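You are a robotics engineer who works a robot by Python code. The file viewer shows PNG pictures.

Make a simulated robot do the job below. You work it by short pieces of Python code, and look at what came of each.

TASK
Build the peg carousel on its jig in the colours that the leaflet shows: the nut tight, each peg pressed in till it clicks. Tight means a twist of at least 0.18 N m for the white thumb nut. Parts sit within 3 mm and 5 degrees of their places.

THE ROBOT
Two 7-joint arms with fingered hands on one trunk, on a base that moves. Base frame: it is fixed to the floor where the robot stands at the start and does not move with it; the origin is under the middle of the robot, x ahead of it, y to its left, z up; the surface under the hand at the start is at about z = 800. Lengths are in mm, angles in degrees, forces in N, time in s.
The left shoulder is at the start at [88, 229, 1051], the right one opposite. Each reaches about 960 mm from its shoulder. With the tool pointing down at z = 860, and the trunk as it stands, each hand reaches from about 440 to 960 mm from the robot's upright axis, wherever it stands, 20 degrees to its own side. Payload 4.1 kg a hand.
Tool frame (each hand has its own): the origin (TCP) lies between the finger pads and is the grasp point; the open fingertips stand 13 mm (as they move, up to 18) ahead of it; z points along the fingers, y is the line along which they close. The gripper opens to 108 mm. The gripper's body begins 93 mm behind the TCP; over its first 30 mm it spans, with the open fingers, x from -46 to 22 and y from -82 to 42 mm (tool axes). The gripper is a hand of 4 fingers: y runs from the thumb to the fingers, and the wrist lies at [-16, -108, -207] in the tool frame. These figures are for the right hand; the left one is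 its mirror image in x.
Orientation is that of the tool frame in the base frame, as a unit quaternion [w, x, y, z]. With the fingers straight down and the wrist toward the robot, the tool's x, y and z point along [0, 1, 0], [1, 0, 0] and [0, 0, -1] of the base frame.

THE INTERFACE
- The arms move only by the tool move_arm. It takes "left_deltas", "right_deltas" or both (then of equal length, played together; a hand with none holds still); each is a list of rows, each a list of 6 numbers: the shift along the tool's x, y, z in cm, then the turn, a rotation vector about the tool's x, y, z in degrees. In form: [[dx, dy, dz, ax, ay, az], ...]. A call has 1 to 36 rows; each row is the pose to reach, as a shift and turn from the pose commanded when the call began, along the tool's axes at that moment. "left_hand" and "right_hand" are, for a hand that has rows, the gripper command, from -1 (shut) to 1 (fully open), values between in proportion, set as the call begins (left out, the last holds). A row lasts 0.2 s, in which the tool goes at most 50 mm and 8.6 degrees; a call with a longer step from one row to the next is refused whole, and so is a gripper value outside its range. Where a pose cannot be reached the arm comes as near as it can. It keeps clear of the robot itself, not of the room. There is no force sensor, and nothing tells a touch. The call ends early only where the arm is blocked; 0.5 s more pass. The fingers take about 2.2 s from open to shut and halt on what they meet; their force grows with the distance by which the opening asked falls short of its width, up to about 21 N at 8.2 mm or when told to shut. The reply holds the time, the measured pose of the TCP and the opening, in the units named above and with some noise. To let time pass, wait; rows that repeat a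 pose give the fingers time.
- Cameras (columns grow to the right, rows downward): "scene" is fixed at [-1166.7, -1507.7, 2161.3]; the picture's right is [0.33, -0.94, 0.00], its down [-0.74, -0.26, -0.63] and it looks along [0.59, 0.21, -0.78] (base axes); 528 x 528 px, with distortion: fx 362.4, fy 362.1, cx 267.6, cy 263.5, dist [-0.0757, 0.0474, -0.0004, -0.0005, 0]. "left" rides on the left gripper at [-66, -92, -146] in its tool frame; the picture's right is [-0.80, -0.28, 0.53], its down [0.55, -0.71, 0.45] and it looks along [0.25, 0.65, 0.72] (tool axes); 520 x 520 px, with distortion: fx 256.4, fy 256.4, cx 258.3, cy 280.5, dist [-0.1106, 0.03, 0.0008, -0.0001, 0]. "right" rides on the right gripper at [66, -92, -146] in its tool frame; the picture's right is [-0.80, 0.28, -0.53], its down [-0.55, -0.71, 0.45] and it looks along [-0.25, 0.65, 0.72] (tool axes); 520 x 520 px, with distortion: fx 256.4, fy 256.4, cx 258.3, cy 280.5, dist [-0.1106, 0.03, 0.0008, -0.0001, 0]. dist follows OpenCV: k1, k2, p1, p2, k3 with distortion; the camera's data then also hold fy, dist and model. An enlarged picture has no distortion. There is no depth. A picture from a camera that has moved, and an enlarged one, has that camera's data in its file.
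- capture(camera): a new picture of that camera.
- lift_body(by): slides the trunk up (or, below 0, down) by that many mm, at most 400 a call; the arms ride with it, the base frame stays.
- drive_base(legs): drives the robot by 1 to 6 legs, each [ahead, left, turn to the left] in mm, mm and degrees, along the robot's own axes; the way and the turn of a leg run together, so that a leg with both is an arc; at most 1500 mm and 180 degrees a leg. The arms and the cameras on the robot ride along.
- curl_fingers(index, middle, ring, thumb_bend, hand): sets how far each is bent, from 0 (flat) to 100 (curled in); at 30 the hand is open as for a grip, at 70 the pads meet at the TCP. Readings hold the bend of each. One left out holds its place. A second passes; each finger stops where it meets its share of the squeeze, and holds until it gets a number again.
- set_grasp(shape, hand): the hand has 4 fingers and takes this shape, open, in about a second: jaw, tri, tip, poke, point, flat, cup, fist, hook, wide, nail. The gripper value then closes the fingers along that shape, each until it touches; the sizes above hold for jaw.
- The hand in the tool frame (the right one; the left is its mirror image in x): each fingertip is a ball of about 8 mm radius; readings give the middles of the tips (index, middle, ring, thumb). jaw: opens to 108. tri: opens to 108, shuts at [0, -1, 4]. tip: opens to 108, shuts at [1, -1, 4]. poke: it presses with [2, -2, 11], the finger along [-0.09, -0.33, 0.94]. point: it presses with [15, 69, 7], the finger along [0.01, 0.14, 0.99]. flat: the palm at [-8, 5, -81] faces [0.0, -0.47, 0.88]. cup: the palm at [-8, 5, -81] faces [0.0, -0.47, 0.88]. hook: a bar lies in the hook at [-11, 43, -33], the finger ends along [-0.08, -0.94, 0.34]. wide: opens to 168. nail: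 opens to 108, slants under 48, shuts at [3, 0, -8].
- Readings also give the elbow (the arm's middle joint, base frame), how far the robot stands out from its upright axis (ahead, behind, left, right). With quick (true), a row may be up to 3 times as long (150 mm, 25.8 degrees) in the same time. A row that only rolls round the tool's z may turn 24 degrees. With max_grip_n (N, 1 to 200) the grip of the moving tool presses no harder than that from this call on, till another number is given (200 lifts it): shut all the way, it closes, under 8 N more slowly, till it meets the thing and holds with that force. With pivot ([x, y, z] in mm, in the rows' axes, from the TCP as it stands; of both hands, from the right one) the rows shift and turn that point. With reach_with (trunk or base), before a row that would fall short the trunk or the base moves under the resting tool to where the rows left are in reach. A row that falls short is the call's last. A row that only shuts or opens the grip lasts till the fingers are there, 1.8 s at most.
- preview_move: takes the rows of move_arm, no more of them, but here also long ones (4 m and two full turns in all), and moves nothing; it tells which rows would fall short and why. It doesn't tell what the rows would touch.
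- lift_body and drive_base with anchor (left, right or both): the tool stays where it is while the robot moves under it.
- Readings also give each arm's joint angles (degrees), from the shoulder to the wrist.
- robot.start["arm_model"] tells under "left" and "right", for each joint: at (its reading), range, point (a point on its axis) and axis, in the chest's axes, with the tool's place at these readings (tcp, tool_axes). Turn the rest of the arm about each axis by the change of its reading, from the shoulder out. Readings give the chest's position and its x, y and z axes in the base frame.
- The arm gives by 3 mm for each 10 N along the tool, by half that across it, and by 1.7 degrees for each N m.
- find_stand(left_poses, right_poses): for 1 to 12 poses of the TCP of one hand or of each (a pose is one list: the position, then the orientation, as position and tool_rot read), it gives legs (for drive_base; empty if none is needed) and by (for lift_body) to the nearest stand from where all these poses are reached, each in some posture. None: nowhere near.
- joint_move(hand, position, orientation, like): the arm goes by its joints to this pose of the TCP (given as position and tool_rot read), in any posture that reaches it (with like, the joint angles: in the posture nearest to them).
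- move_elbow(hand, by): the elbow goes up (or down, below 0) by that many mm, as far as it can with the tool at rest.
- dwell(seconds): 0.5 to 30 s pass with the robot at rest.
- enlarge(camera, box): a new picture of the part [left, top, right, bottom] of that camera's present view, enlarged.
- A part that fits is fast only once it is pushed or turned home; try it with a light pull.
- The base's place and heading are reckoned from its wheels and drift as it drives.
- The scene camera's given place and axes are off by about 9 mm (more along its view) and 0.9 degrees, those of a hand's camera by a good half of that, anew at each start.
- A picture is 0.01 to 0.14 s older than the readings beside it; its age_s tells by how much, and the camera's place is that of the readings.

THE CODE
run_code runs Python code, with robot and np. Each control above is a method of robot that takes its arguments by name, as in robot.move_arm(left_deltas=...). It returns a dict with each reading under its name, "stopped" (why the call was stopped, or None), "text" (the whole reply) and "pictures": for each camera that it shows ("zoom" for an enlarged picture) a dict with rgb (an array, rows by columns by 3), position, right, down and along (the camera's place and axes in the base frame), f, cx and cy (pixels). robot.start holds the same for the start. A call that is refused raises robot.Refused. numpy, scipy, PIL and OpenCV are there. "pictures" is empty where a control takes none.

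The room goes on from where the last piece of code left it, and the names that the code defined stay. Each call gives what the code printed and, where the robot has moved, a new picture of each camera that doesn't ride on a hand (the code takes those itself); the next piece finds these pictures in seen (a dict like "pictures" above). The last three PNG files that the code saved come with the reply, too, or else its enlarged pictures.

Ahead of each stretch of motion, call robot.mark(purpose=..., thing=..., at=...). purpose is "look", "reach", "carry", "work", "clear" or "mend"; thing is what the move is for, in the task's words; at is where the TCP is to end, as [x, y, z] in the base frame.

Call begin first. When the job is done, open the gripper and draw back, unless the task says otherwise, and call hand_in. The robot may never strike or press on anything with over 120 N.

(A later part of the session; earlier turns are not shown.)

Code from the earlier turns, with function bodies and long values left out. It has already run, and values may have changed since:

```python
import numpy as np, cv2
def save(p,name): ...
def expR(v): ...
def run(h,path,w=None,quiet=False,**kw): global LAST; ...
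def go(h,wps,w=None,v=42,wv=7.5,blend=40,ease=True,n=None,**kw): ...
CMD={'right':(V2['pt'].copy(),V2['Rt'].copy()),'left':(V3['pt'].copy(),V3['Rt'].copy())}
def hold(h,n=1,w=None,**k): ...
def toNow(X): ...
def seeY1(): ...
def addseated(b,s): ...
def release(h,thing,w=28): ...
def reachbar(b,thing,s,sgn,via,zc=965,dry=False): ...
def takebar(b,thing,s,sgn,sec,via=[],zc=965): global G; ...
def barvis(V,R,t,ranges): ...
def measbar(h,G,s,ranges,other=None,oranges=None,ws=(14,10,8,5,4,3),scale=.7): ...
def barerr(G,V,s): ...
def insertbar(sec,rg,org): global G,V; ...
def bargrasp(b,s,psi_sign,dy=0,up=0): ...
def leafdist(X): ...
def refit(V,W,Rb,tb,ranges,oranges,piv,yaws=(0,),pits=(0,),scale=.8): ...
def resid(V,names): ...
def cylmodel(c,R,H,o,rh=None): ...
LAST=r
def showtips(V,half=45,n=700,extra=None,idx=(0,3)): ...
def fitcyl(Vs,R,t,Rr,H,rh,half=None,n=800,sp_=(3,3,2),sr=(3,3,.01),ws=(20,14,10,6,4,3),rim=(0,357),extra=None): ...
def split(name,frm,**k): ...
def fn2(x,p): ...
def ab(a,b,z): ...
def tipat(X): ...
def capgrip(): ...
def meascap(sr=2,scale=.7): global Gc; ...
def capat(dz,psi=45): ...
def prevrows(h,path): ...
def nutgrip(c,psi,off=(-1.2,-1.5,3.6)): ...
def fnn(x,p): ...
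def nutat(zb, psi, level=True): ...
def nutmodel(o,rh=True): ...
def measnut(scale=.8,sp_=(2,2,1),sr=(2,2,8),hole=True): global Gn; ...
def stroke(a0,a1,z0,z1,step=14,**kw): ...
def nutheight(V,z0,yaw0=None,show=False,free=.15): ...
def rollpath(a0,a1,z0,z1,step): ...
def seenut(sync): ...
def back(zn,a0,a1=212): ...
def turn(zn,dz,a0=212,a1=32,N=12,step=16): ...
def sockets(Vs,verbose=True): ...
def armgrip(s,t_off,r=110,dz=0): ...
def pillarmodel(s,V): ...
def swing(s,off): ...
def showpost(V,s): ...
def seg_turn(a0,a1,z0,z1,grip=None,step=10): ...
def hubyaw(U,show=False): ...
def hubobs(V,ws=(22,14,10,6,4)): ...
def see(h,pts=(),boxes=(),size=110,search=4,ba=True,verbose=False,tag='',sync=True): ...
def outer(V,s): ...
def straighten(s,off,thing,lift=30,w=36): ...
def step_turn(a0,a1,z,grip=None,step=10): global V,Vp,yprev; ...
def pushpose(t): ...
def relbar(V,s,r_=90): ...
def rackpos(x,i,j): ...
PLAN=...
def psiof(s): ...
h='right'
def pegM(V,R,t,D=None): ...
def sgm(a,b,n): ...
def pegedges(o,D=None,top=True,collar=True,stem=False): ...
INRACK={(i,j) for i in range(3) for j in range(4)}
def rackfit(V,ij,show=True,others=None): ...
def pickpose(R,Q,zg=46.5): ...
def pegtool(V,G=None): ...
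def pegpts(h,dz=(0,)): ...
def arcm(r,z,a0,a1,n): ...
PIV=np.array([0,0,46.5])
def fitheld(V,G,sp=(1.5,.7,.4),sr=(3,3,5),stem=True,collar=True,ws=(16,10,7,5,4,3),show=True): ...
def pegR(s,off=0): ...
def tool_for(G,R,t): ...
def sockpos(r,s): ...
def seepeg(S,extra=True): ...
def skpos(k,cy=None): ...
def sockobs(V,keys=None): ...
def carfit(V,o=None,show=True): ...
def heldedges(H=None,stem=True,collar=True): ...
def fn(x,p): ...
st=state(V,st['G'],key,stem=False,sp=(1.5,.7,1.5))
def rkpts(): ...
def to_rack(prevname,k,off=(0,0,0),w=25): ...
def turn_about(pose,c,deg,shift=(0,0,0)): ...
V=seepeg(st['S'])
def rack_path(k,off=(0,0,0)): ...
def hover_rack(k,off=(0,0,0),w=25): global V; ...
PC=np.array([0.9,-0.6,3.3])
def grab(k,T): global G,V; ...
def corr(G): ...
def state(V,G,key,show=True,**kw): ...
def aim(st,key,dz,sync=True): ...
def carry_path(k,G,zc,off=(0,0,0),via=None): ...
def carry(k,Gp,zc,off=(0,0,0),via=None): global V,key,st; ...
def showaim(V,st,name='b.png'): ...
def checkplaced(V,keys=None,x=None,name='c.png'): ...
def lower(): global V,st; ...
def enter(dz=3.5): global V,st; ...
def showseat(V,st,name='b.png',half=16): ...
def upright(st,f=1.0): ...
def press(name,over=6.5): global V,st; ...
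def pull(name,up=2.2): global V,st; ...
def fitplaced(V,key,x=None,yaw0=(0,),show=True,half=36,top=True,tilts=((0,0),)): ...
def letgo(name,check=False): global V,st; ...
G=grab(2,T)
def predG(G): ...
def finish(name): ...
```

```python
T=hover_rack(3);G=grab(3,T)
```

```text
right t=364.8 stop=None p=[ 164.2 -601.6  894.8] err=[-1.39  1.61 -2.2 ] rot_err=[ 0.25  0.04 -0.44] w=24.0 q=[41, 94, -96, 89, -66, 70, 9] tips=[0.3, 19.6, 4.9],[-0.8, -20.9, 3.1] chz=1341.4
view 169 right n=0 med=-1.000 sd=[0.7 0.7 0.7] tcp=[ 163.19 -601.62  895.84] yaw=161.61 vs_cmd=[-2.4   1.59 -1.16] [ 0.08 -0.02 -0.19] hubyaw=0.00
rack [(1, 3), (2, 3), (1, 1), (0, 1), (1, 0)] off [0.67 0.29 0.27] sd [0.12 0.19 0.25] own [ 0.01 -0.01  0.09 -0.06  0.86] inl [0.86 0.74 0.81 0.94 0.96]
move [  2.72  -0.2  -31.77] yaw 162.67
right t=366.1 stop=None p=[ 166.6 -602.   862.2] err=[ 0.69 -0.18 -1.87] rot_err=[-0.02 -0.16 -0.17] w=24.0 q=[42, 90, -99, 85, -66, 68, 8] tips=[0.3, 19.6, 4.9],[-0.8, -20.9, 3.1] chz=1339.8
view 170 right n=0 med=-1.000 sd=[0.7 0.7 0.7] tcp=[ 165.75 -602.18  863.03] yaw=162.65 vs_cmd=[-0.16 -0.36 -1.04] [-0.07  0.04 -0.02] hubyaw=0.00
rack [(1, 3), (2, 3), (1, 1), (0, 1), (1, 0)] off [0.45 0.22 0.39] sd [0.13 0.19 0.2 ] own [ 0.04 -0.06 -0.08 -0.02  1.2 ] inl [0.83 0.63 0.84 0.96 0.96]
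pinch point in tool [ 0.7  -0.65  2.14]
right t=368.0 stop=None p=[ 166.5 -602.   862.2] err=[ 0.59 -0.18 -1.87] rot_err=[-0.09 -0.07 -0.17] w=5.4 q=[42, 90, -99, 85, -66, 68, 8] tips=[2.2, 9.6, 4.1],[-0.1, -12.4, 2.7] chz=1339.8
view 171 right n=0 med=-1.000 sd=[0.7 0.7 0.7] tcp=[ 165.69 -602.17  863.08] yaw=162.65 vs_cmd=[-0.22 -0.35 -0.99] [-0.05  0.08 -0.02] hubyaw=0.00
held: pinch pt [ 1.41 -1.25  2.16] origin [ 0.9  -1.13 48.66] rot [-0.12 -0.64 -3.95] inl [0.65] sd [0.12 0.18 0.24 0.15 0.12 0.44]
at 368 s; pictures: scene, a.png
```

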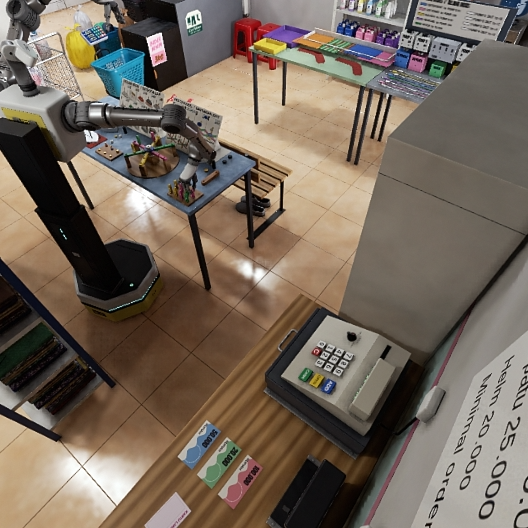

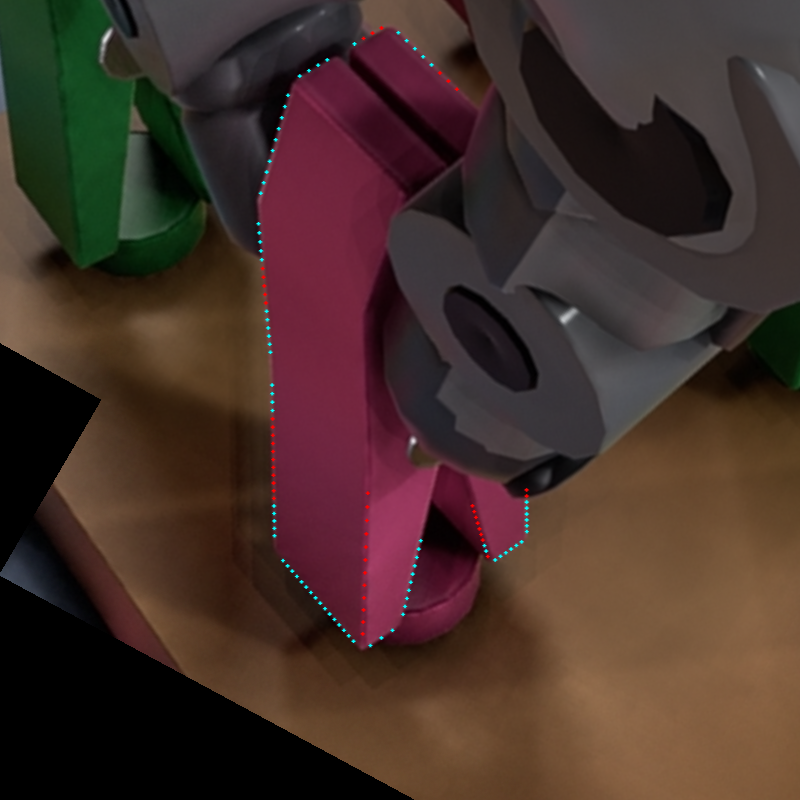

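```python
def predG(G):
    R=expR(np.radians([1.3,-0.3,0.8]))@G[0];pp=G[1]+G[0]@PIV;return R,pp-R@PIV
carry(3,predG(G),985);print(LAST['right_elbow'])
assert np.linalg.norm(st['e'][:2])<5 and len(st['o'])>=3
lower();enter()
```

```text
right t=372.2 stop=None p=[ 318.  -212.6  964.5] err=[ 0.29 -0.73 -0.87] rot_err=[ 0.05 -0.2  -0.2 ] w=5.8 q=[63, 72, -97, 112, -61, 32, 108] tips=[2.2, 9.6, 4.1],[-0.1, -12.4, 2.7] chz=1340.6
view 172 right n=103 med=0.020 sd=[0.27 0.35 0.46] tcp=[ 318.27 -212.62  964.8 ] yaw=97.43 vs_cmd=[ 0.56 -0.75 -0.57] [ 0.1  -0.21 -0.1 ] hubyaw=10.57
held: pinch pt [ 1.28 -1.19  2.12] origin [ 1.32 -2.53 48.61] rot [ 1.65  0.1  -3.38] inl [0.9] sd [0.13 0.21 0.26 0.16 0.11 0.33]
n=6 own=True maxres=0.13 d=[-0.12 -0.4   0.57] caryaw=-1.10 tcp-cmd=[ 0.42 -1.16 -0.01] tcp-read=[ 0.12 -0.44  0.86]
 stem-socket (rad,tan,z) [ 0.41  1.5  13.52] collar gap 21.02 if centred 18.03 peg tilt/yaw [ 0.36 -0.8   0.14]
[210.2, -578.9, 1329.5]
right t=372.9 stop=None p=[ 317.7 -210.8  956.1] err=[0.16 1.19 0.23] rot_err=[0.16 0.41 0.03] w=5.8 q=[62, 71, -97, 112, -61, 31, 106] tips=[2.2, 9.6, 4.1],[-0.1, -12.4, 2.7] chz=1340.6
view 173 right n=103 med=0.021 sd=[0.3  0.37 0.46] tcp=[ 317.98 -211.12  955.97] yaw=97.50 vs_cmd=[0.44 0.87 0.1 ] [0.16 0.58 0.2 ] hubyaw=10.91
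held: pinch pt [ 1.28 -1.17  2.11] origin [ 1.3  -2.55 48.59] rot [ 1.7   0.09 -3.47] inl [0.87] sd [0.11 0.17 0.19 0.14 0.09 0.35]
n=5 own=False maxres=0.12 d=[-0.17 -0.35  0.14] caryaw=-1.10 tcp-cmd=[0.31 0.49 0.23] tcp-read=[ 0.15 -0.7   0.  ]
 stem-socket (rad,tan,z) [ 0.11 -0.63  4.26] collar gap 11.76 if centred 12.51 peg tilt/yaw [-0.21 -0.51  0.29]
right t=373.8 stop=None p=[ 317.8 -212.5  949.6] err=[ 0.23 -0.5   1.74] rot_err=[-0.08 -0.31  0.1 ] w=5.8 q=[61, 71, -97, 112, -62, 30, 106] tips=[2.2, 9.6, 4.1],[-0.1, -12.4, 2.7] chz=1340.7
view 174 right n=2 med=0.021 sd=[0.59 0.48 0.55] tcp=[ 317.14 -211.27  949.82] yaw=97.52 vs_cmd=[-0.43  0.73  1.97] [-0.09 -0.11  0.29] hubyaw=11.36
held: pinch pt [ 1.21 -0.96  1.9 ] origin [ 1.44 -3.45 48.34] rot [ 3.06  0.38 -3.38] inl [0.92] sd [0.18 0.28 0.34 0.21 0.13 0.33]
n=5 own=False maxres=0.24 d=[ 0.43 -0.15  0.11] caryaw=-1.00 tcp-cmd=[-0.15  0.58  2.01] tcp-read=[-0.38  1.08  0.27]
 stem-socket (rad,tan,z) [ 0.24  0.41 -1.75] collar gap 5.74 if centred 5.02 peg tilt/yaw [ 1.45 -0.33  0.1 ]
at 374 s; pictures: scene, c.png, a.png, b.png
```

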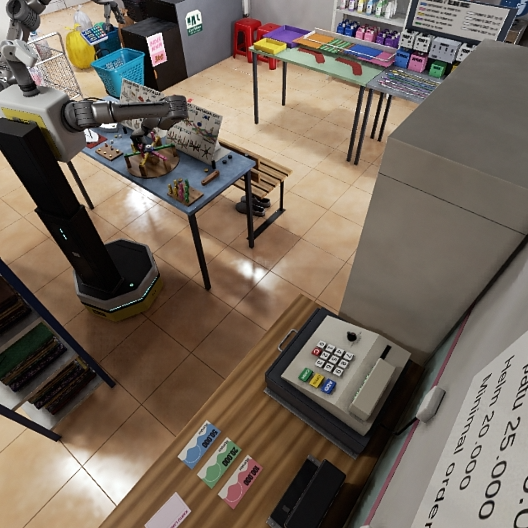

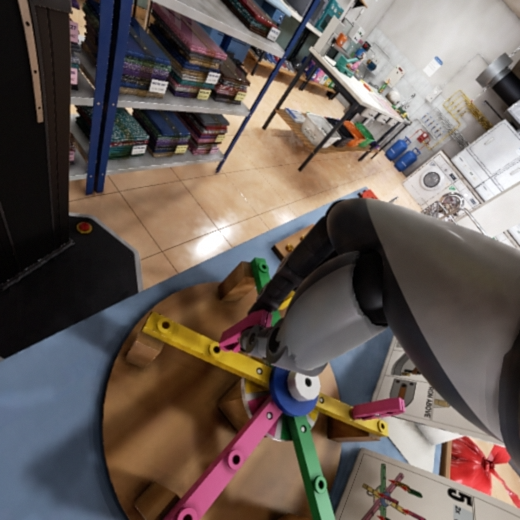

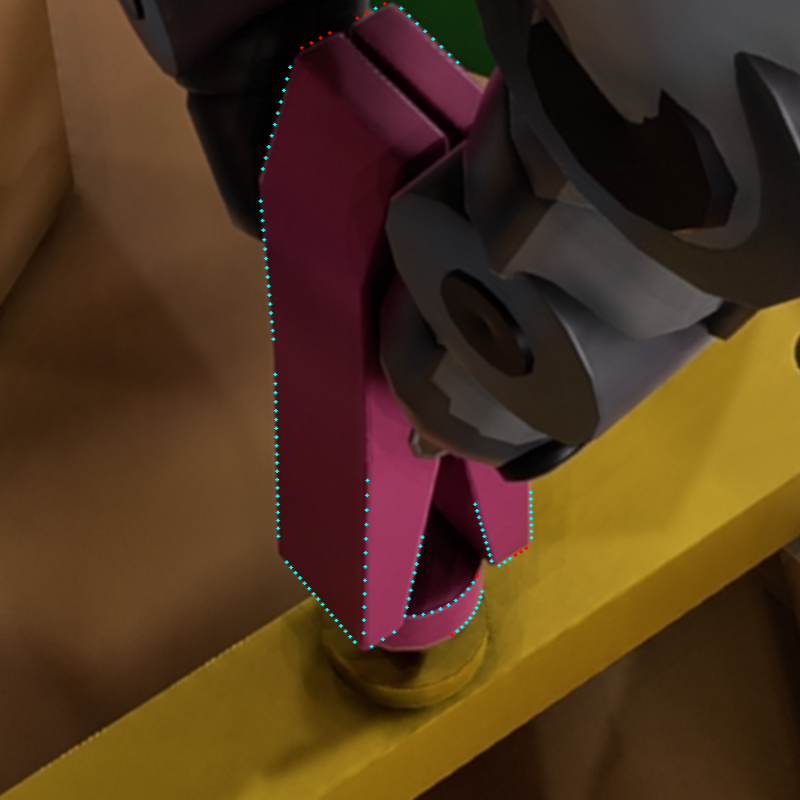

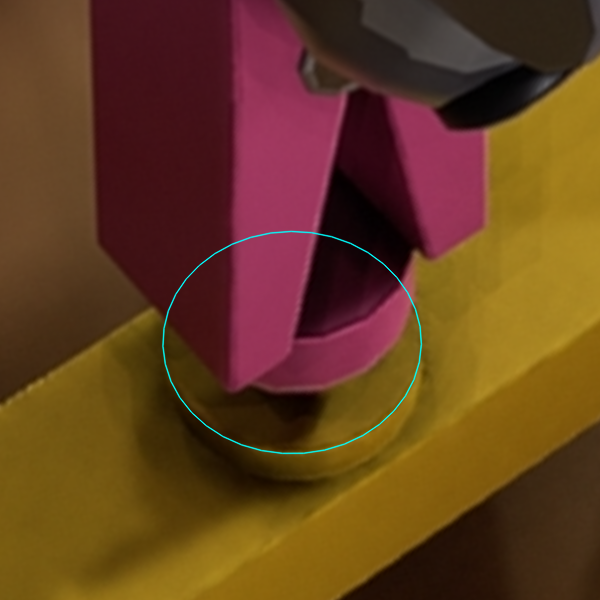

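```python
rot=finish('pink peg')
```

```text
right t=374.9 stop=None p=[ 319.2 -212.3  942.4] err=[1.65 0.66 4.05] rot_err=[-0.08 -0.3  -0.36] w=5.9 q=[60, 70, -97, 111, -62, 30, 105] tips=[2.2, 9.6, 4.1],[-0.1, -12.4, 2.7] chz=1340.3
view 175 right n=102 med=0.014 sd=[0.35 0.36 0.48] tcp=[ 317.87 -211.68  943.16] yaw=97.02 vs_cmd=[0.32 1.29 4.8 ] [ 0.06 -0.16 -0.22] hubyaw=11.04
held: pinch pt [ 1.33 -1.03  1.18] origin [ 1.38 -3.04 47.64] rot [ 2.48  0.14 -3.39] inl [0.9] sd [0.26 0.41 0.52 0.25 0.16 0.33]
n=5 own=False maxres=0.15 d=[-0.37 -0.41  0.78] caryaw=-1.00 tcp-cmd=[-0.15  0.9   5.57] tcp-read=[-1.8   0.23  1.52]
 stem-socket (rad,tan,z) [ 0.18  0.44 -7.01] collar gap 0.49 if centred -0.14 peg tilt/yaw [ 0.73  0.04 -0.4 ]
right t=375.7 stop=None p=[ 318.1 -212.4  945. ] err=[ 0.42  1.02 -1.12] rot_err=[-0.08 -0.19 -0.35] w=5.8 q=[61, 71, -97, 111, -62, 30, 106] tips=[2.2, 9.6, 4.1],[-0.1, -12.4, 2.7] chz=1339.9
view 176 right n=2 med=0.017 sd=[0.59 0.48 0.54] tcp=[ 317.7  -212.48  945.65] yaw=96.95 vs_cmd=[ 0.02  0.94 -0.47] [-0.05 -0.08 -0.29] hubyaw=0.00
held: pinch pt [ 1.54 -1.54  1.72] origin [ 1.76 -2.96 48.19] rot [ 1.74  0.33 -3.68] inl [0.9] sd [0.25 0.39 0.51 0.24 0.15 0.32]
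n=5 own=False maxres=0.29 d=[-0.17 -0.63 -0.02] caryaw=-0.69 tcp-cmd=[-0.01  0.36 -0.4 ] tcp-read=[-0.43 -0.66  0.72]
 stem-socket (rad,tan,z) [ 0.52  0.83 -5.76] collar gap 1.74 if centred 0.16 peg tilt/yaw [ 0.08 -0.11 -0.49]
right t=376.5 stop=None p=[ 317.6 -212.6  944.6] err=[-0.08  0.82  0.08] rot_err=[-0.08 -0.3  -0.36] w=6.6 q=[61, 71, -97, 111, -62, 30, 106] tips=[1.9, 9.9, 5.1],[-0.3, -13.0, 2.3] chz=1340.1
right t=378.0 stop=None p=[ 318.5 -213.4  944.2] err=[ 0.82  0.02 -0.32] rot_err=[-0.08 -0.3  -0.36] w=28.5 q=[61, 71, -97, 111, -62, 30, 106] tips=[0.2, 19.8, 4.1],[-1.4, -21.0, 3.2] chz=1340.1
view 177 right n=102 med=0.012 sd=[0.36 0.37 0.48] tcp=[ 318.07 -213.01  944.61] yaw=97.03 vs_cmd=[0.39 0.42 0.1 ] [-0.03 -0.1  -0.2 ] hubyaw=11.72
(90, 180) offset rad,tan,z [-0.1   0.04 -0.05] lean rad,tan [-1.39 -0.79] yaw -2.88 inl [0.8] caryaw 0.04
at 378 s; pictures: scene, a.png, b.png, c.png
```

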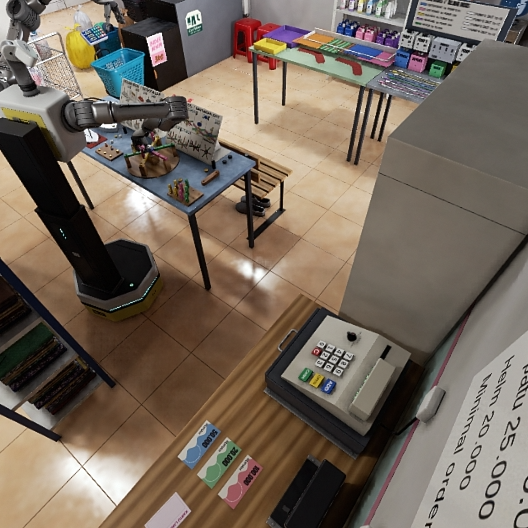

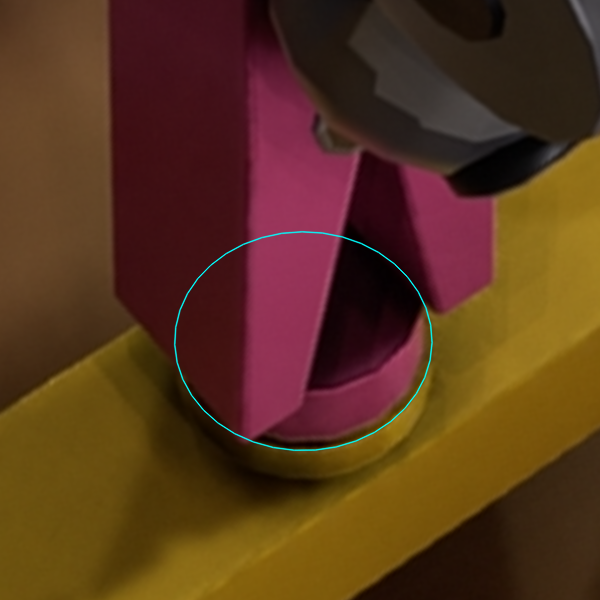

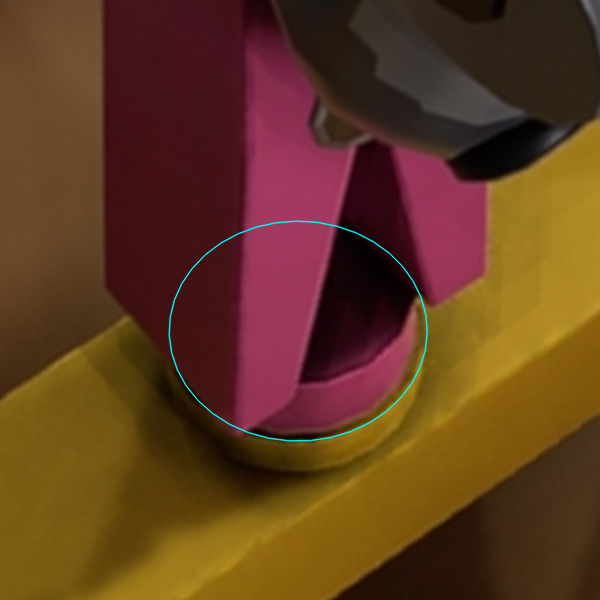

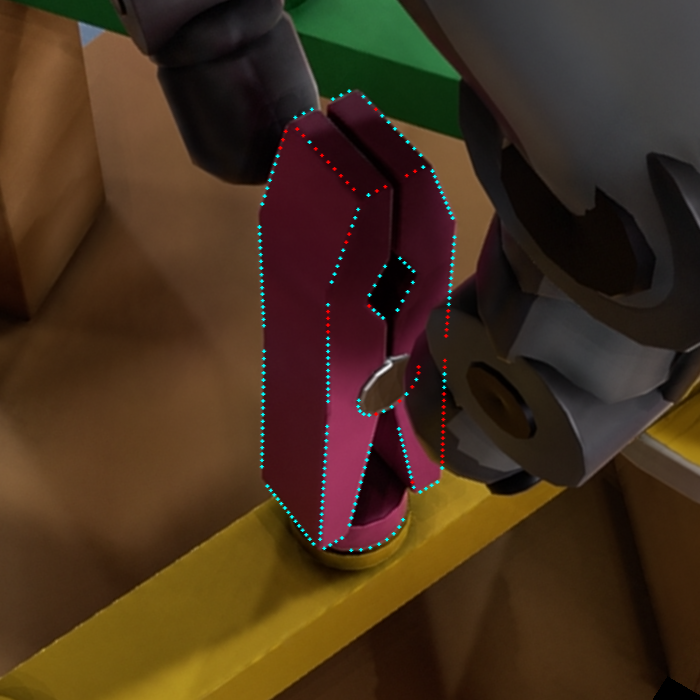

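```python
T=hover_rack(4);G=grab(4,T)
```

```text
right t=381.2 stop=None p=[ 236.4 -532.4  896.5] err=[ 1.5   1.03 -0.5 ] rot_err=[-0.26 -0.61 -0.19] w=28.6 q=[50, 86, -97, 90, -67, 74, 21] tips=[0.2, 19.8, 4.1],[-1.4, -21.0, 3.2] chz=1336.5
view 178 right n=1 med=0.007 sd=[0.25 0.26 0.7 ] tcp=[ 234.58 -532.45  896.91] yaw=161.61 vs_cmd=[-0.31  0.98 -0.09] [-0.26 -0.35 -0.19] hubyaw=0.00
rack [(0, 1), (1, 1), (1, 2), (2, 1), (2, 2)] off [0.17 0.18 0.64] sd [0.2  0.16 0.29] own [-0.   -0.08 -0.09 -0.09  1.02] inl [0.86 0.83 0.9  0.73 0.73]
move [  0.26   0.22 -32.46] yaw 162.83
right t=383.1 stop=None p=[ 234.9 -532.9  864.7] err=[ 0.05 -0.66  0.26] rot_err=[0.12 0.23 0.01] w=28.6 q=[48, 82, -97, 86, -67, 73, 18] tips=[0.2, 19.8, 4.1],[-1.4, -21.0, 3.2] chz=1336.5
view 179 right n=1 med=0.013 sd=[0.22 0.24 0.69] tcp=[ 234.54 -533.88  864.59] yaw=162.96 vs_cmd=[-0.31 -1.65  0.15] [0.05 0.19 0.13] hubyaw=0.00
rack [(0, 1), (1, 1), (1, 2), (2, 1), (2, 2)] off [ 0.51 -0.15  0.78] sd [0.21 0.16 0.25] own [-0.12  0.04 -0.    0.17  0.79] inl [0.85 0.55 0.87 0.68 0.58]
pinch point in tool [-0.4  -0.63  3.31]
right t=384.2 stop=None p=[ 235.3 -532.3  864. ] err=[ 0.04 -1.3  -0.44] rot_err=[0.12 0.23 0.08] w=12.7 q=[48, 82, -97, 86, -67, 73, 19] tips=[0.6, 13.7, 3.6],[0.1, -14.8, 3.0] chz=1336.5
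view 180 right n=1 med=0.005 sd=[0.22 0.24 0.7 ] tcp=[ 234.63 -532.06  864.67] yaw=163.00 vs_cmd=[-0.63 -1.06  0.22] [-0.02  0.21  0.17] hubyaw=0.00
held: pinch pt [ 1.42 -0.65  3.3 ] origin [ 1.28 -0.87 49.8 ] rot [ 0.27 -0.17  0.28] inl [0.88] sd [0.11 0.18 0.24 0.17 0.11 0.41]
at 384 s; pictures: scene, a.png
```

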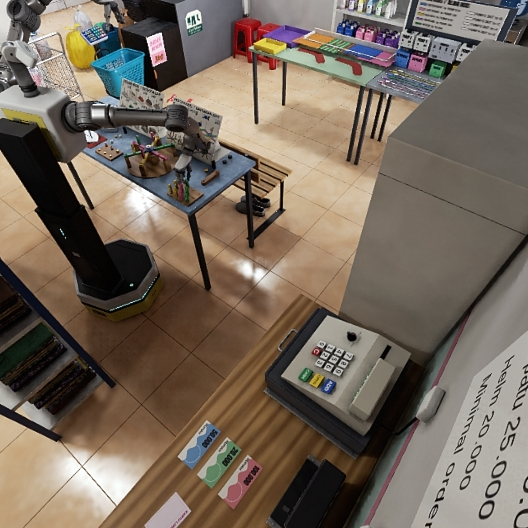

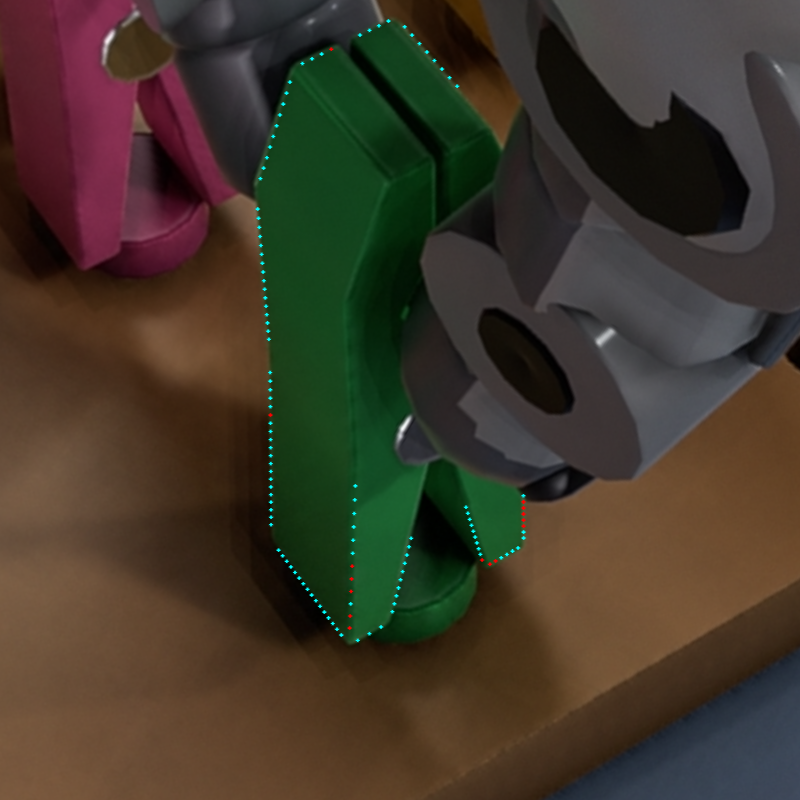

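```python
def tipgap():
    t=LAST['right_fingertips'];return t[0][1]-t[3][1]
r=hold(h,2,w=0);print(tipgap())
assert tipgap()<23.5
V=see(h,pts=rkpts()+pegpts(h),sync=False)
G,R,t,p=fitheld(V,G,sp=(1,1,.25),stem=False,collar=False)
carry(4,predG(G),982);print(LAST['right_elbow'])
assert np.linalg.norm(st['e'][:2])<5 and len(st['o'])>=3
lower();enter()
```

```text
right t=385.1 stop=None p=[ 235.2 -532.3  864. ] err=[-0.06 -1.3  -0.44] rot_err=[0.12 0.23 0.01] w=10.0 q=[48, 82, -97, 86, -67, 73, 19] tips=[0.2, 10.1, 4.3],[0.7, -12.1, 1.7] chz=1336.5
22.2
view 181 right n=1 med=0.004 sd=[0.22 0.24 0.7 ] tcp=[ 234.46 -532.06  864.65] yaw=162.99 vs_cmd=[-0.8  -1.06  0.21] [-0.03  0.24  0.16] hubyaw=0.00
held: pinch pt [ 1.54 -0.19  3.25] origin [ 1.61 -1.25 49.74] rot [ 1.32  0.1  -0.85] inl [0.92] sd [0.11 0.19 0.24 0.18 0.12 0.39]
right t=388.0 stop=None p=[ 377.  -281.   965.6] err=[ 0.58 -1.31 -0.87] rot_err=[ 0.06 -0.19 -0.03] w=9.9 q=[68, 59, -92, 86, -59, 84, 49] tips=[0.2, 10.1, 4.3],[1.0, -10.7, 1.8] chz=1335.8
view 182 right n=100 med=0.012 sd=[0.29 0.48 0.57] tcp=[ 376.5  -281.41  966.36] yaw=161.90 vs_cmd=[ 0.08 -1.72 -0.11] [ 0.05 -0.25  0.11] hubyaw=11.95
held: pinch pt [ 1.82 -0.28  3.12] origin [ 1.53 -1.79 49.59] rot [ 1.86 -0.36 -0.14] inl [0.87] sd [0.13 0.23 0.27 0.16 0.1  0.4 ]
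n=5 own=True maxres=0.24 d=[ 0.18 -0.63  0.38] caryaw=0.01 tcp-cmd=[ 0.14 -2.41  0.3 ] tcp-read=[-0.44 -1.1   1.17]
 stem-socket (rad,tan,z) [ 2.17  0.5  13.93] collar gap 21.43 if centred 18.93 peg tilt/yaw [-0.57  0.26  0.22]
[276.5, -521.5, 1303.6]
right t=388.9 stop=None p=[ 376.4 -277.6  957.2] err=[0.08 1.86 0.37] rot_err=[0.05 0.45 0.09] w=9.9 q=[67, 58, -92, 85, -60, 83, 49] tips=[0.2, 10.1, 4.3],[1.0, -10.7, 1.8] chz=1335.8
view 183 right n=100 med=0.039 sd=[0.29 0.48 0.57] tcp=[ 376.72 -278.26  957.53] yaw=161.82 vs_cmd=[0.39 1.2  0.7 ] [-0.04  0.37  0.16] hubyaw=11.77
held: pinch pt [ 1.82 -0.3   3.11] origin [ 1.56 -1.75 49.59] rot [ 1.79 -0.31 -0.79] inl [0.88] sd [0.1  0.16 0.19 0.13 0.1  0.42]
n=4 own=False maxres=0.12 d=[ 0.06 -0.54  0.04] caryaw=-0.09 tcp-cmd=[0.46 0.69 0.76] tcp-read=[ 0.38 -1.17  0.39]
 stem-socket (rad,tan,z) [-0.53  0.01  4.77] collar gap 12.27 if centred 12.77 peg tilt/yaw [-0.41 -0.17  0.91]
right t=390.0 stop=None p=[ 377.6 -278.5  949.4] err=[1.39 0.81 0.58] rot_err=[ 0.33 -0.09 -0.14] w=10.0 q=[66, 58, -92, 85, -60, 82, 50] tips=[0.2, 10.1, 4.3],[1.0, -10.7, 1.8] chz=1335.4
view 184 right n=100 med=0.007 sd=[0.29 0.5  0.56] tcp=[ 376.06 -278.26  950.22] yaw=160.90 vs_cmd=[-0.15  1.05  1.4 ] [ 0.31  0.11 -0.02] hubyaw=11.86
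held: pinch pt [1.69 0.05 2.97] origin [ 2.26 -2.23 49.41] rot [ 2.8   0.72 -0.61] inl [0.9] sd [0.16 0.27 0.34 0.19 0.13 0.42]
n=4 own=False maxres=0.33 d=[-0.12 -0.46  0.14] caryaw=-0.06 tcp-cmd=[-0.29  0.48  1.49] tcp-read=[-1.68 -0.33  0.91]
 stem-socket (rad,tan,z) [ 0.26 -0.06 -2.36] collar gap 5.14 if centred 5.06 peg tilt/yaw [ 0.81 -0.82 -0.21]
at 390 s; pictures: scene, c.png, a.png, b.png
```

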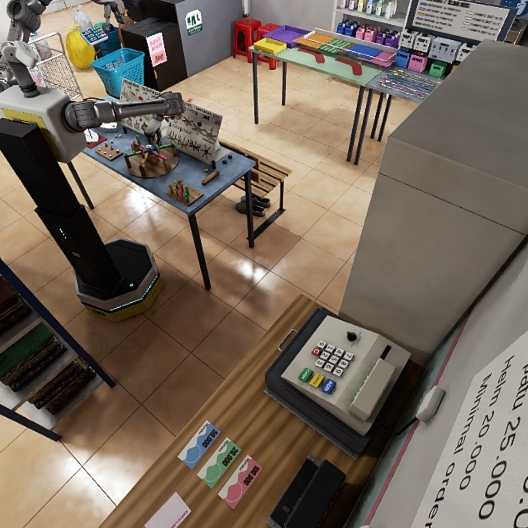

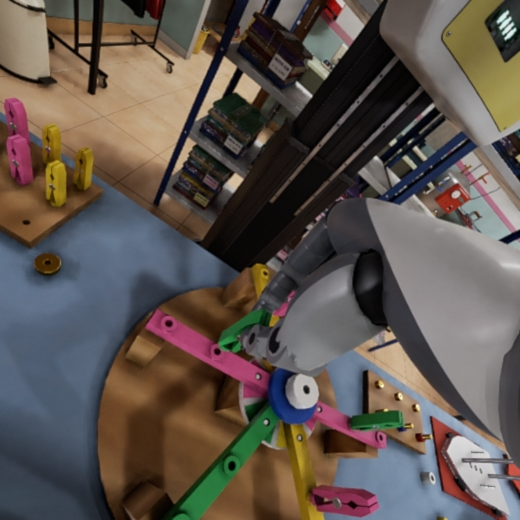

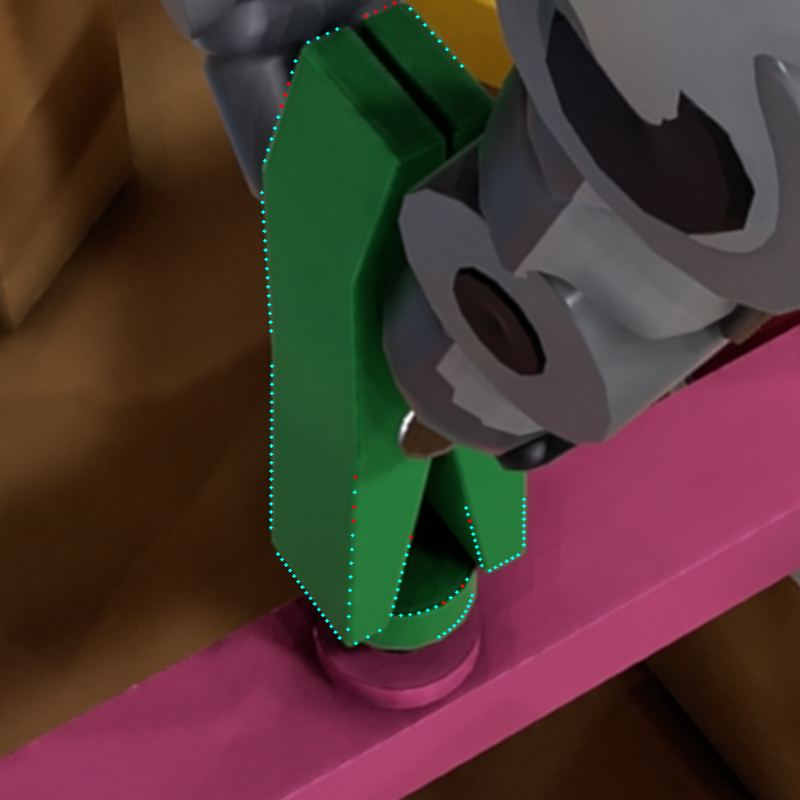

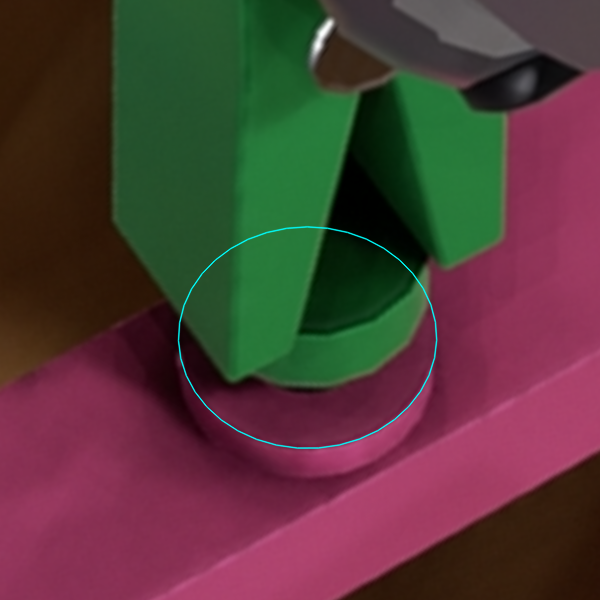

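```python
rot=finish('green peg')
```

```text
right t=391.3 stop=None p=[ 377.4 -278.9  945.1] err=[0.86 1.08 6.36] rot_err=[ 0.33 -0.09 -0.14] w=10.1 q=[66, 58, -93, 84, -60, 81, 48] tips=[0.2, 10.1, 4.3],[1.0, -10.7, 1.8] chz=1338.1
view 185 right n=100 med=0.027 sd=[0.31 0.51 0.56] tcp=[ 376.16 -278.94  944.27] yaw=160.90 vs_cmd=[-0.38  1.04  5.52] [ 0.31 -0.02 -0.03] hubyaw=11.96
held: pinch pt [1.54 0.32 2.43] origin [ 1.77 -1.87 48.88] rot [ 2.7   0.32 -1.62] inl [0.8] sd [0.25 0.43 0.52 0.26 0.16 0.41]
n=4 own=False maxres=0.18 d=[-0.1  -0.59  0.26] caryaw=-0.09 tcp-cmd=[-0.55  0.37  5.77] tcp-read=[-1.41 -0.71 -0.59]
 stem-socket (rad,tan,z) [ 0.4   0.06 -7.61] collar gap -0.12 if centred -0.36 peg tilt/yaw [ 0.81 -0.36  0.81]
right t=392.2 stop=None p=[ 378.3 -279.7  944.5] err=[ 1.33  0.66 -2.21] rot_err=[ 0.36  0.07 -0.14] w=10.1 q=[67, 58, -93, 84, -60, 81, 49] tips=[0.2, 10.1, 4.3],[1.0, -10.7, 1.8] chz=1337.5
view 186 right n=100 med=0.024 sd=[0.3  0.5  0.56] tcp=[ 376.85 -279.47  945.84] yaw=160.99 vs_cmd=[-0.12  0.89 -0.87] [0.2  0.1  0.07] hubyaw=12.04
held: pinch pt [ 2.05 -0.48  2.37] origin [ 1.82 -2.19 48.84] rot [ 2.11 -0.27 -1.07] inl [0.79] sd [0.28 0.48 0.58 0.29 0.18 0.45]
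n=4 own=False maxres=0.27 d=[ 0.12 -1.    0.28] caryaw=0.26 tcp-cmd=[ 0.05  0.11 -0.47] tcp-read=[-1.28 -0.56  1.74]
 stem-socket (rad,tan,z) [ 0.67  0.86 -5.85] collar gap 1.65 if centred -0.11 peg tilt/yaw [ 0.16  0.22 -0.  ]
right t=393.8 stop=None p=[ 378.  -279.9  945.2] err=[1.03 0.46 0.09] rot_err=[ 0.33 -0.09 -0.14] w=11.3 q=[66, 58, -93, 84, -60, 81, 49] tips=[1.0, 12.1, 4.3],[-0.2, -13.7, 3.3] chz=1337.1
right t=395.3 stop=None p=[ 376.2 -278.9  943. ] err=[-0.77  1.46 -2.11] rot_err=[ 0.33 -0.09 -0.14] w=26.7 q=[66, 58, -93, 84, -60, 81, 49] tips=[-0.6, 19.9, 3.7],[-1.1, -20.3, 3.2] chz=1337.0
view 187 right n=0 med=-1.000 sd=[0.7 0.7 0.7] tcp=[ 375.64 -279.06  944.09] yaw=160.95 vs_cmd=[-1.32  1.3  -1.03] [0.22 0.04 0.03] hubyaw=11.93
(90, 240) offset rad,tan,z [ 0.2  -0.02  0.08] lean rad,tan [-0.32 -0.16] yaw 0.53 inl [0.71] caryaw 0.01
at 395 s; pictures: scene, a.png, b.png, c.png
```

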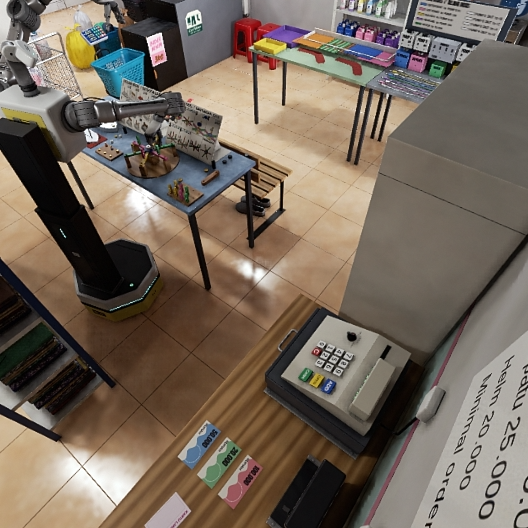

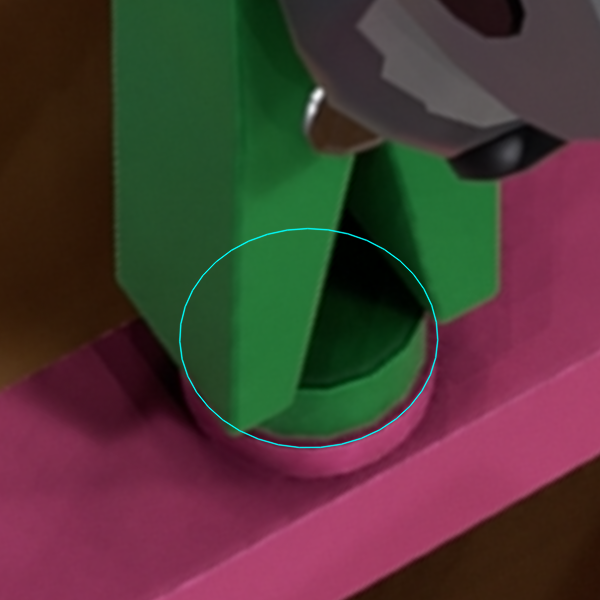

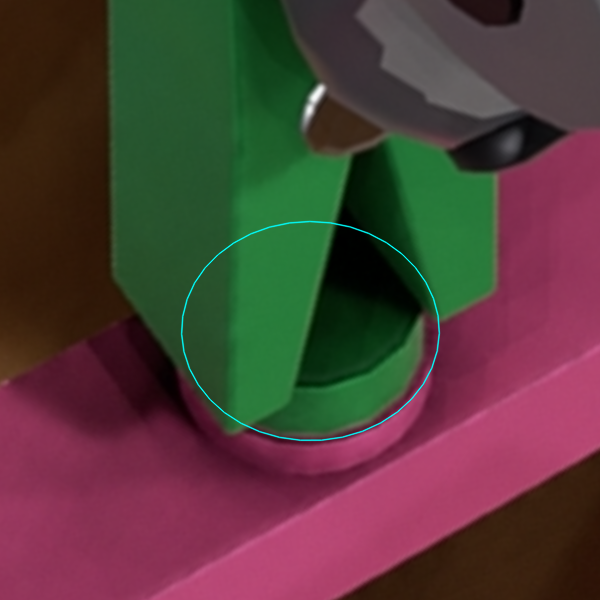

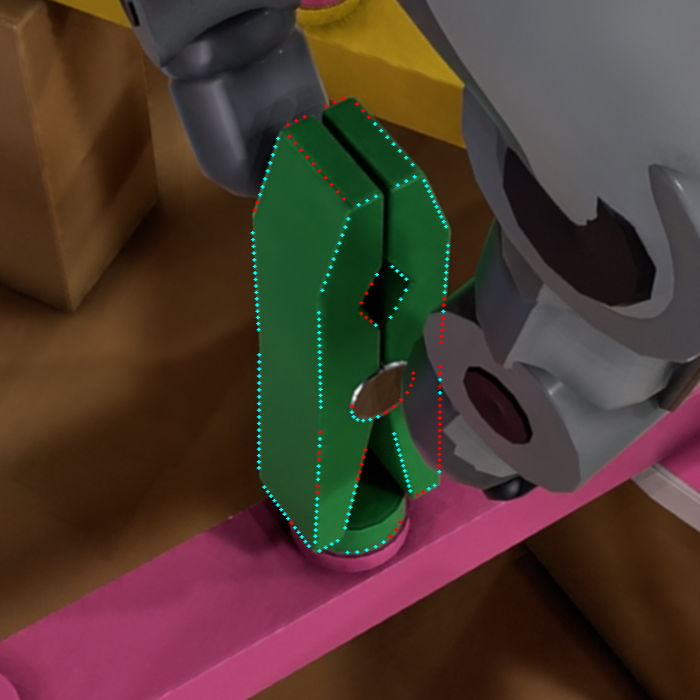

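```python
def grab(k,T):
    global V,G
    c,ij,r_,s=PLAN[k]
    CMD[h]=(V['pt'].copy(),V['Rt'].copy())
    r=go(h,[(T[0]+[0,0,20],T[1]),T],v=16,blend=6)
    V=see(h,pts=rkpts(),sync=False);R,Q,ps=rackfit(V,ij)
    e=V['Rt'].T@(Q+R@PIV-V['pt']);print('pinch point in tool',e.round(2))
    assert abs(e[0]-PC[0])<2.5 and abs(e[1]-PC[1])<2.5,'off centre'
    d=np.r_[(e-PC)[:2],0]
    if np.linalg.norm(d)>1.4:
        d*=.7;p0,R0=CMD[h];T2=(p0+R0@d,R0);r=run(h,[T2]*5,w=0,max_grip_n=200);e=e-d
    else:r=hold(h,3,w=0,max_grip_n=200)
    assert tipgap()<23.6,'not shut'
    V=see(h,pts=rkpts(),sync=False)
    G,R,t,p=fitheld(V,(np.diag([1.,-1,-1]),np.r_[e[:2],e[2]+46.5]),sp=(1,1,.25),stem=False,collar=False);save(p,'a.png')
    INRACK.discard(ij)
    return G
T=hover_rack(5);G=grab(5,T)
```

```text
right t=398.0 stop=None p=[ 206.  -476.1  892.9] err=[-0.76  1.82 -4.1 ] rot_err=[ 0.13 -0.19 -0.35] w=26.9 q=[50, 85, -98, 100, -70, 69, 30] tips=[-0.6, 19.9, 3.7],[-1.1, -20.3, 3.2] chz=1339.8
view 188 right n=0 med=-1.000 sd=[0.7 0.7 0.7] tcp=[ 205.1  -476.73  894.28] yaw=161.52 vs_cmd=[-1.66  1.19 -2.72] [-0.04 -0.06 -0.28] hubyaw=0.00
rack [(1, 0), (1, 1), (2, 0), (2, 1), (1, 2)] off [ 0.19 -0.51  0.87] sd [0.17 0.14 0.29] own [-0.11 -0.09 -0.2  -0.04  0.83] inl [0.86 0.85 0.79 0.8  0.88]
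move [  1.59  -0.77 -29.61] yaw 162.65
right t=399.7 stop=None p=[ 207.4 -475.9  865.6] err=[0.71 1.6  0.93] rot_err=[ 0.35  0.11 -0.14] w=26.9 q=[48, 82, -98, 96, -70, 68, 28] tips=[-0.6, 19.9, 3.7],[-1.1, -20.3, 3.2] chz=1339.8
view 189 right n=0 med=-1.000 sd=[0.7 0.7 0.7] tcp=[ 206.9  -475.96  866.13] yaw=162.74 vs_cmd=[0.21 1.54 1.46] [0.2  0.01 0.09] hubyaw=0.00
rack [(1, 0), (1, 1), (2, 0), (2, 1), (1, 2)] off [0.86 0.54 1.31] sd [0.17 0.14 0.26] own [-0.1  -0.04  0.07  0.09  1.08] inl [0.78 0.84 0.56 0.74 0.89]
pinch point in tool [ 1.3  -0.97  4.31]
right t=401.8 stop=None p=[ 207.7 -476.   865.4] err=[1.01 1.5  0.73] rot_err=[ 0.25  0.04 -0.14] w=7.8 q=[48, 82, -98, 96, -70, 68, 28] tips=[0.4, 10.3, 4.0],[0.7, -11.4, 1.5] chz=1339.8
view 190 right n=0 med=-1.000 sd=[0.7 0.7 0.7] tcp=[ 207.21 -476.03  865.93] yaw=162.73 vs_cmd=[0.52 1.47 1.26] [0.21 0.07 0.08] hubyaw=0.00
held: pinch pt [ 1.61 -0.94  4.25] origin [ 1.35 -1.09 50.75] rot [ 0.19 -0.32 -0.71] inl [0.86] sd [0.11 0.18 0.24 0.14 0.11 0.4 ]
at 402 s; pictures: scene, a.png
```

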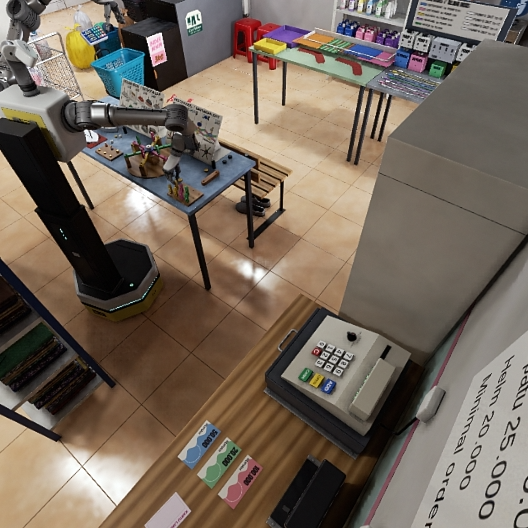

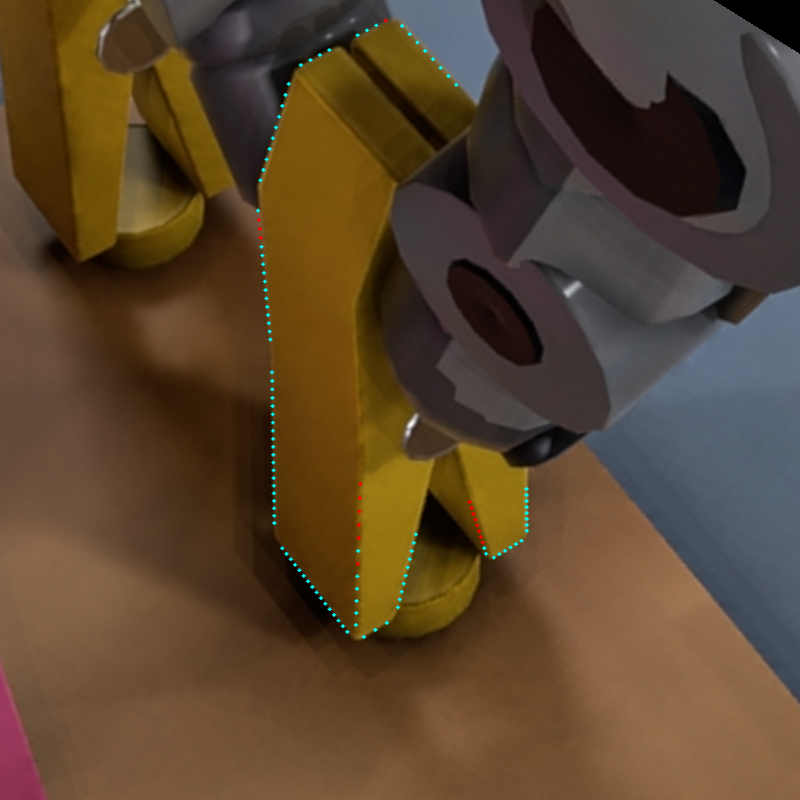

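```python
carry(5,predG(G),985,via=(410,-345));print(LAST['right_elbow'],sorted(st['o']))
showaim(V,st)
```

```text
right t=405.1 stop=None p=[ 463.3 -261.7  969.7] err=[0.15 0.47 2.24] rot_err=[ 0.34 -0.09 -0.06] w=7.4 q=[78, 42, -95, 73, -83, 102, 4] tips=[0.4, 10.3, 4.0],[1.0, -11.7, 3.0] chz=1335.7
view 191 right n=114 med=0.018 sd=[0.14 0.13 0.18] tcp=[ 462.65 -261.97  970.18] yaw=-138.06 vs_cmd=[-0.5   0.2   2.72] [ 0.24 -0.11  0.05] hubyaw=11.86
held: pinch pt [ 1.71 -1.16  4.14] origin [ 1.11 -2.34 50.62] rot [ 1.46 -0.73 -0.78] inl [0.93] sd [0.12 0.21 0.26 0.15 0.1  0.31]
n=4 own=True maxres=0.15 d=[ 0.51 -0.21  0.28] caryaw=0.08 tcp-cmd=[-0.01  0.04  3.  ] tcp-read=[-0.16 -0.43  0.76]
 stem-socket (rad,tan,z) [-0.18  0.35 16.61] collar gap 24.11 if centred 23.71 peg tilt/yaw [0.21 0.25 0.85]
[344.3, -409.5, 1316.6] [(90, 300), (140, 120), (140, 240), (140, 300)]
at 405 s; pictures: scene, a.png, c.png, b.png
```

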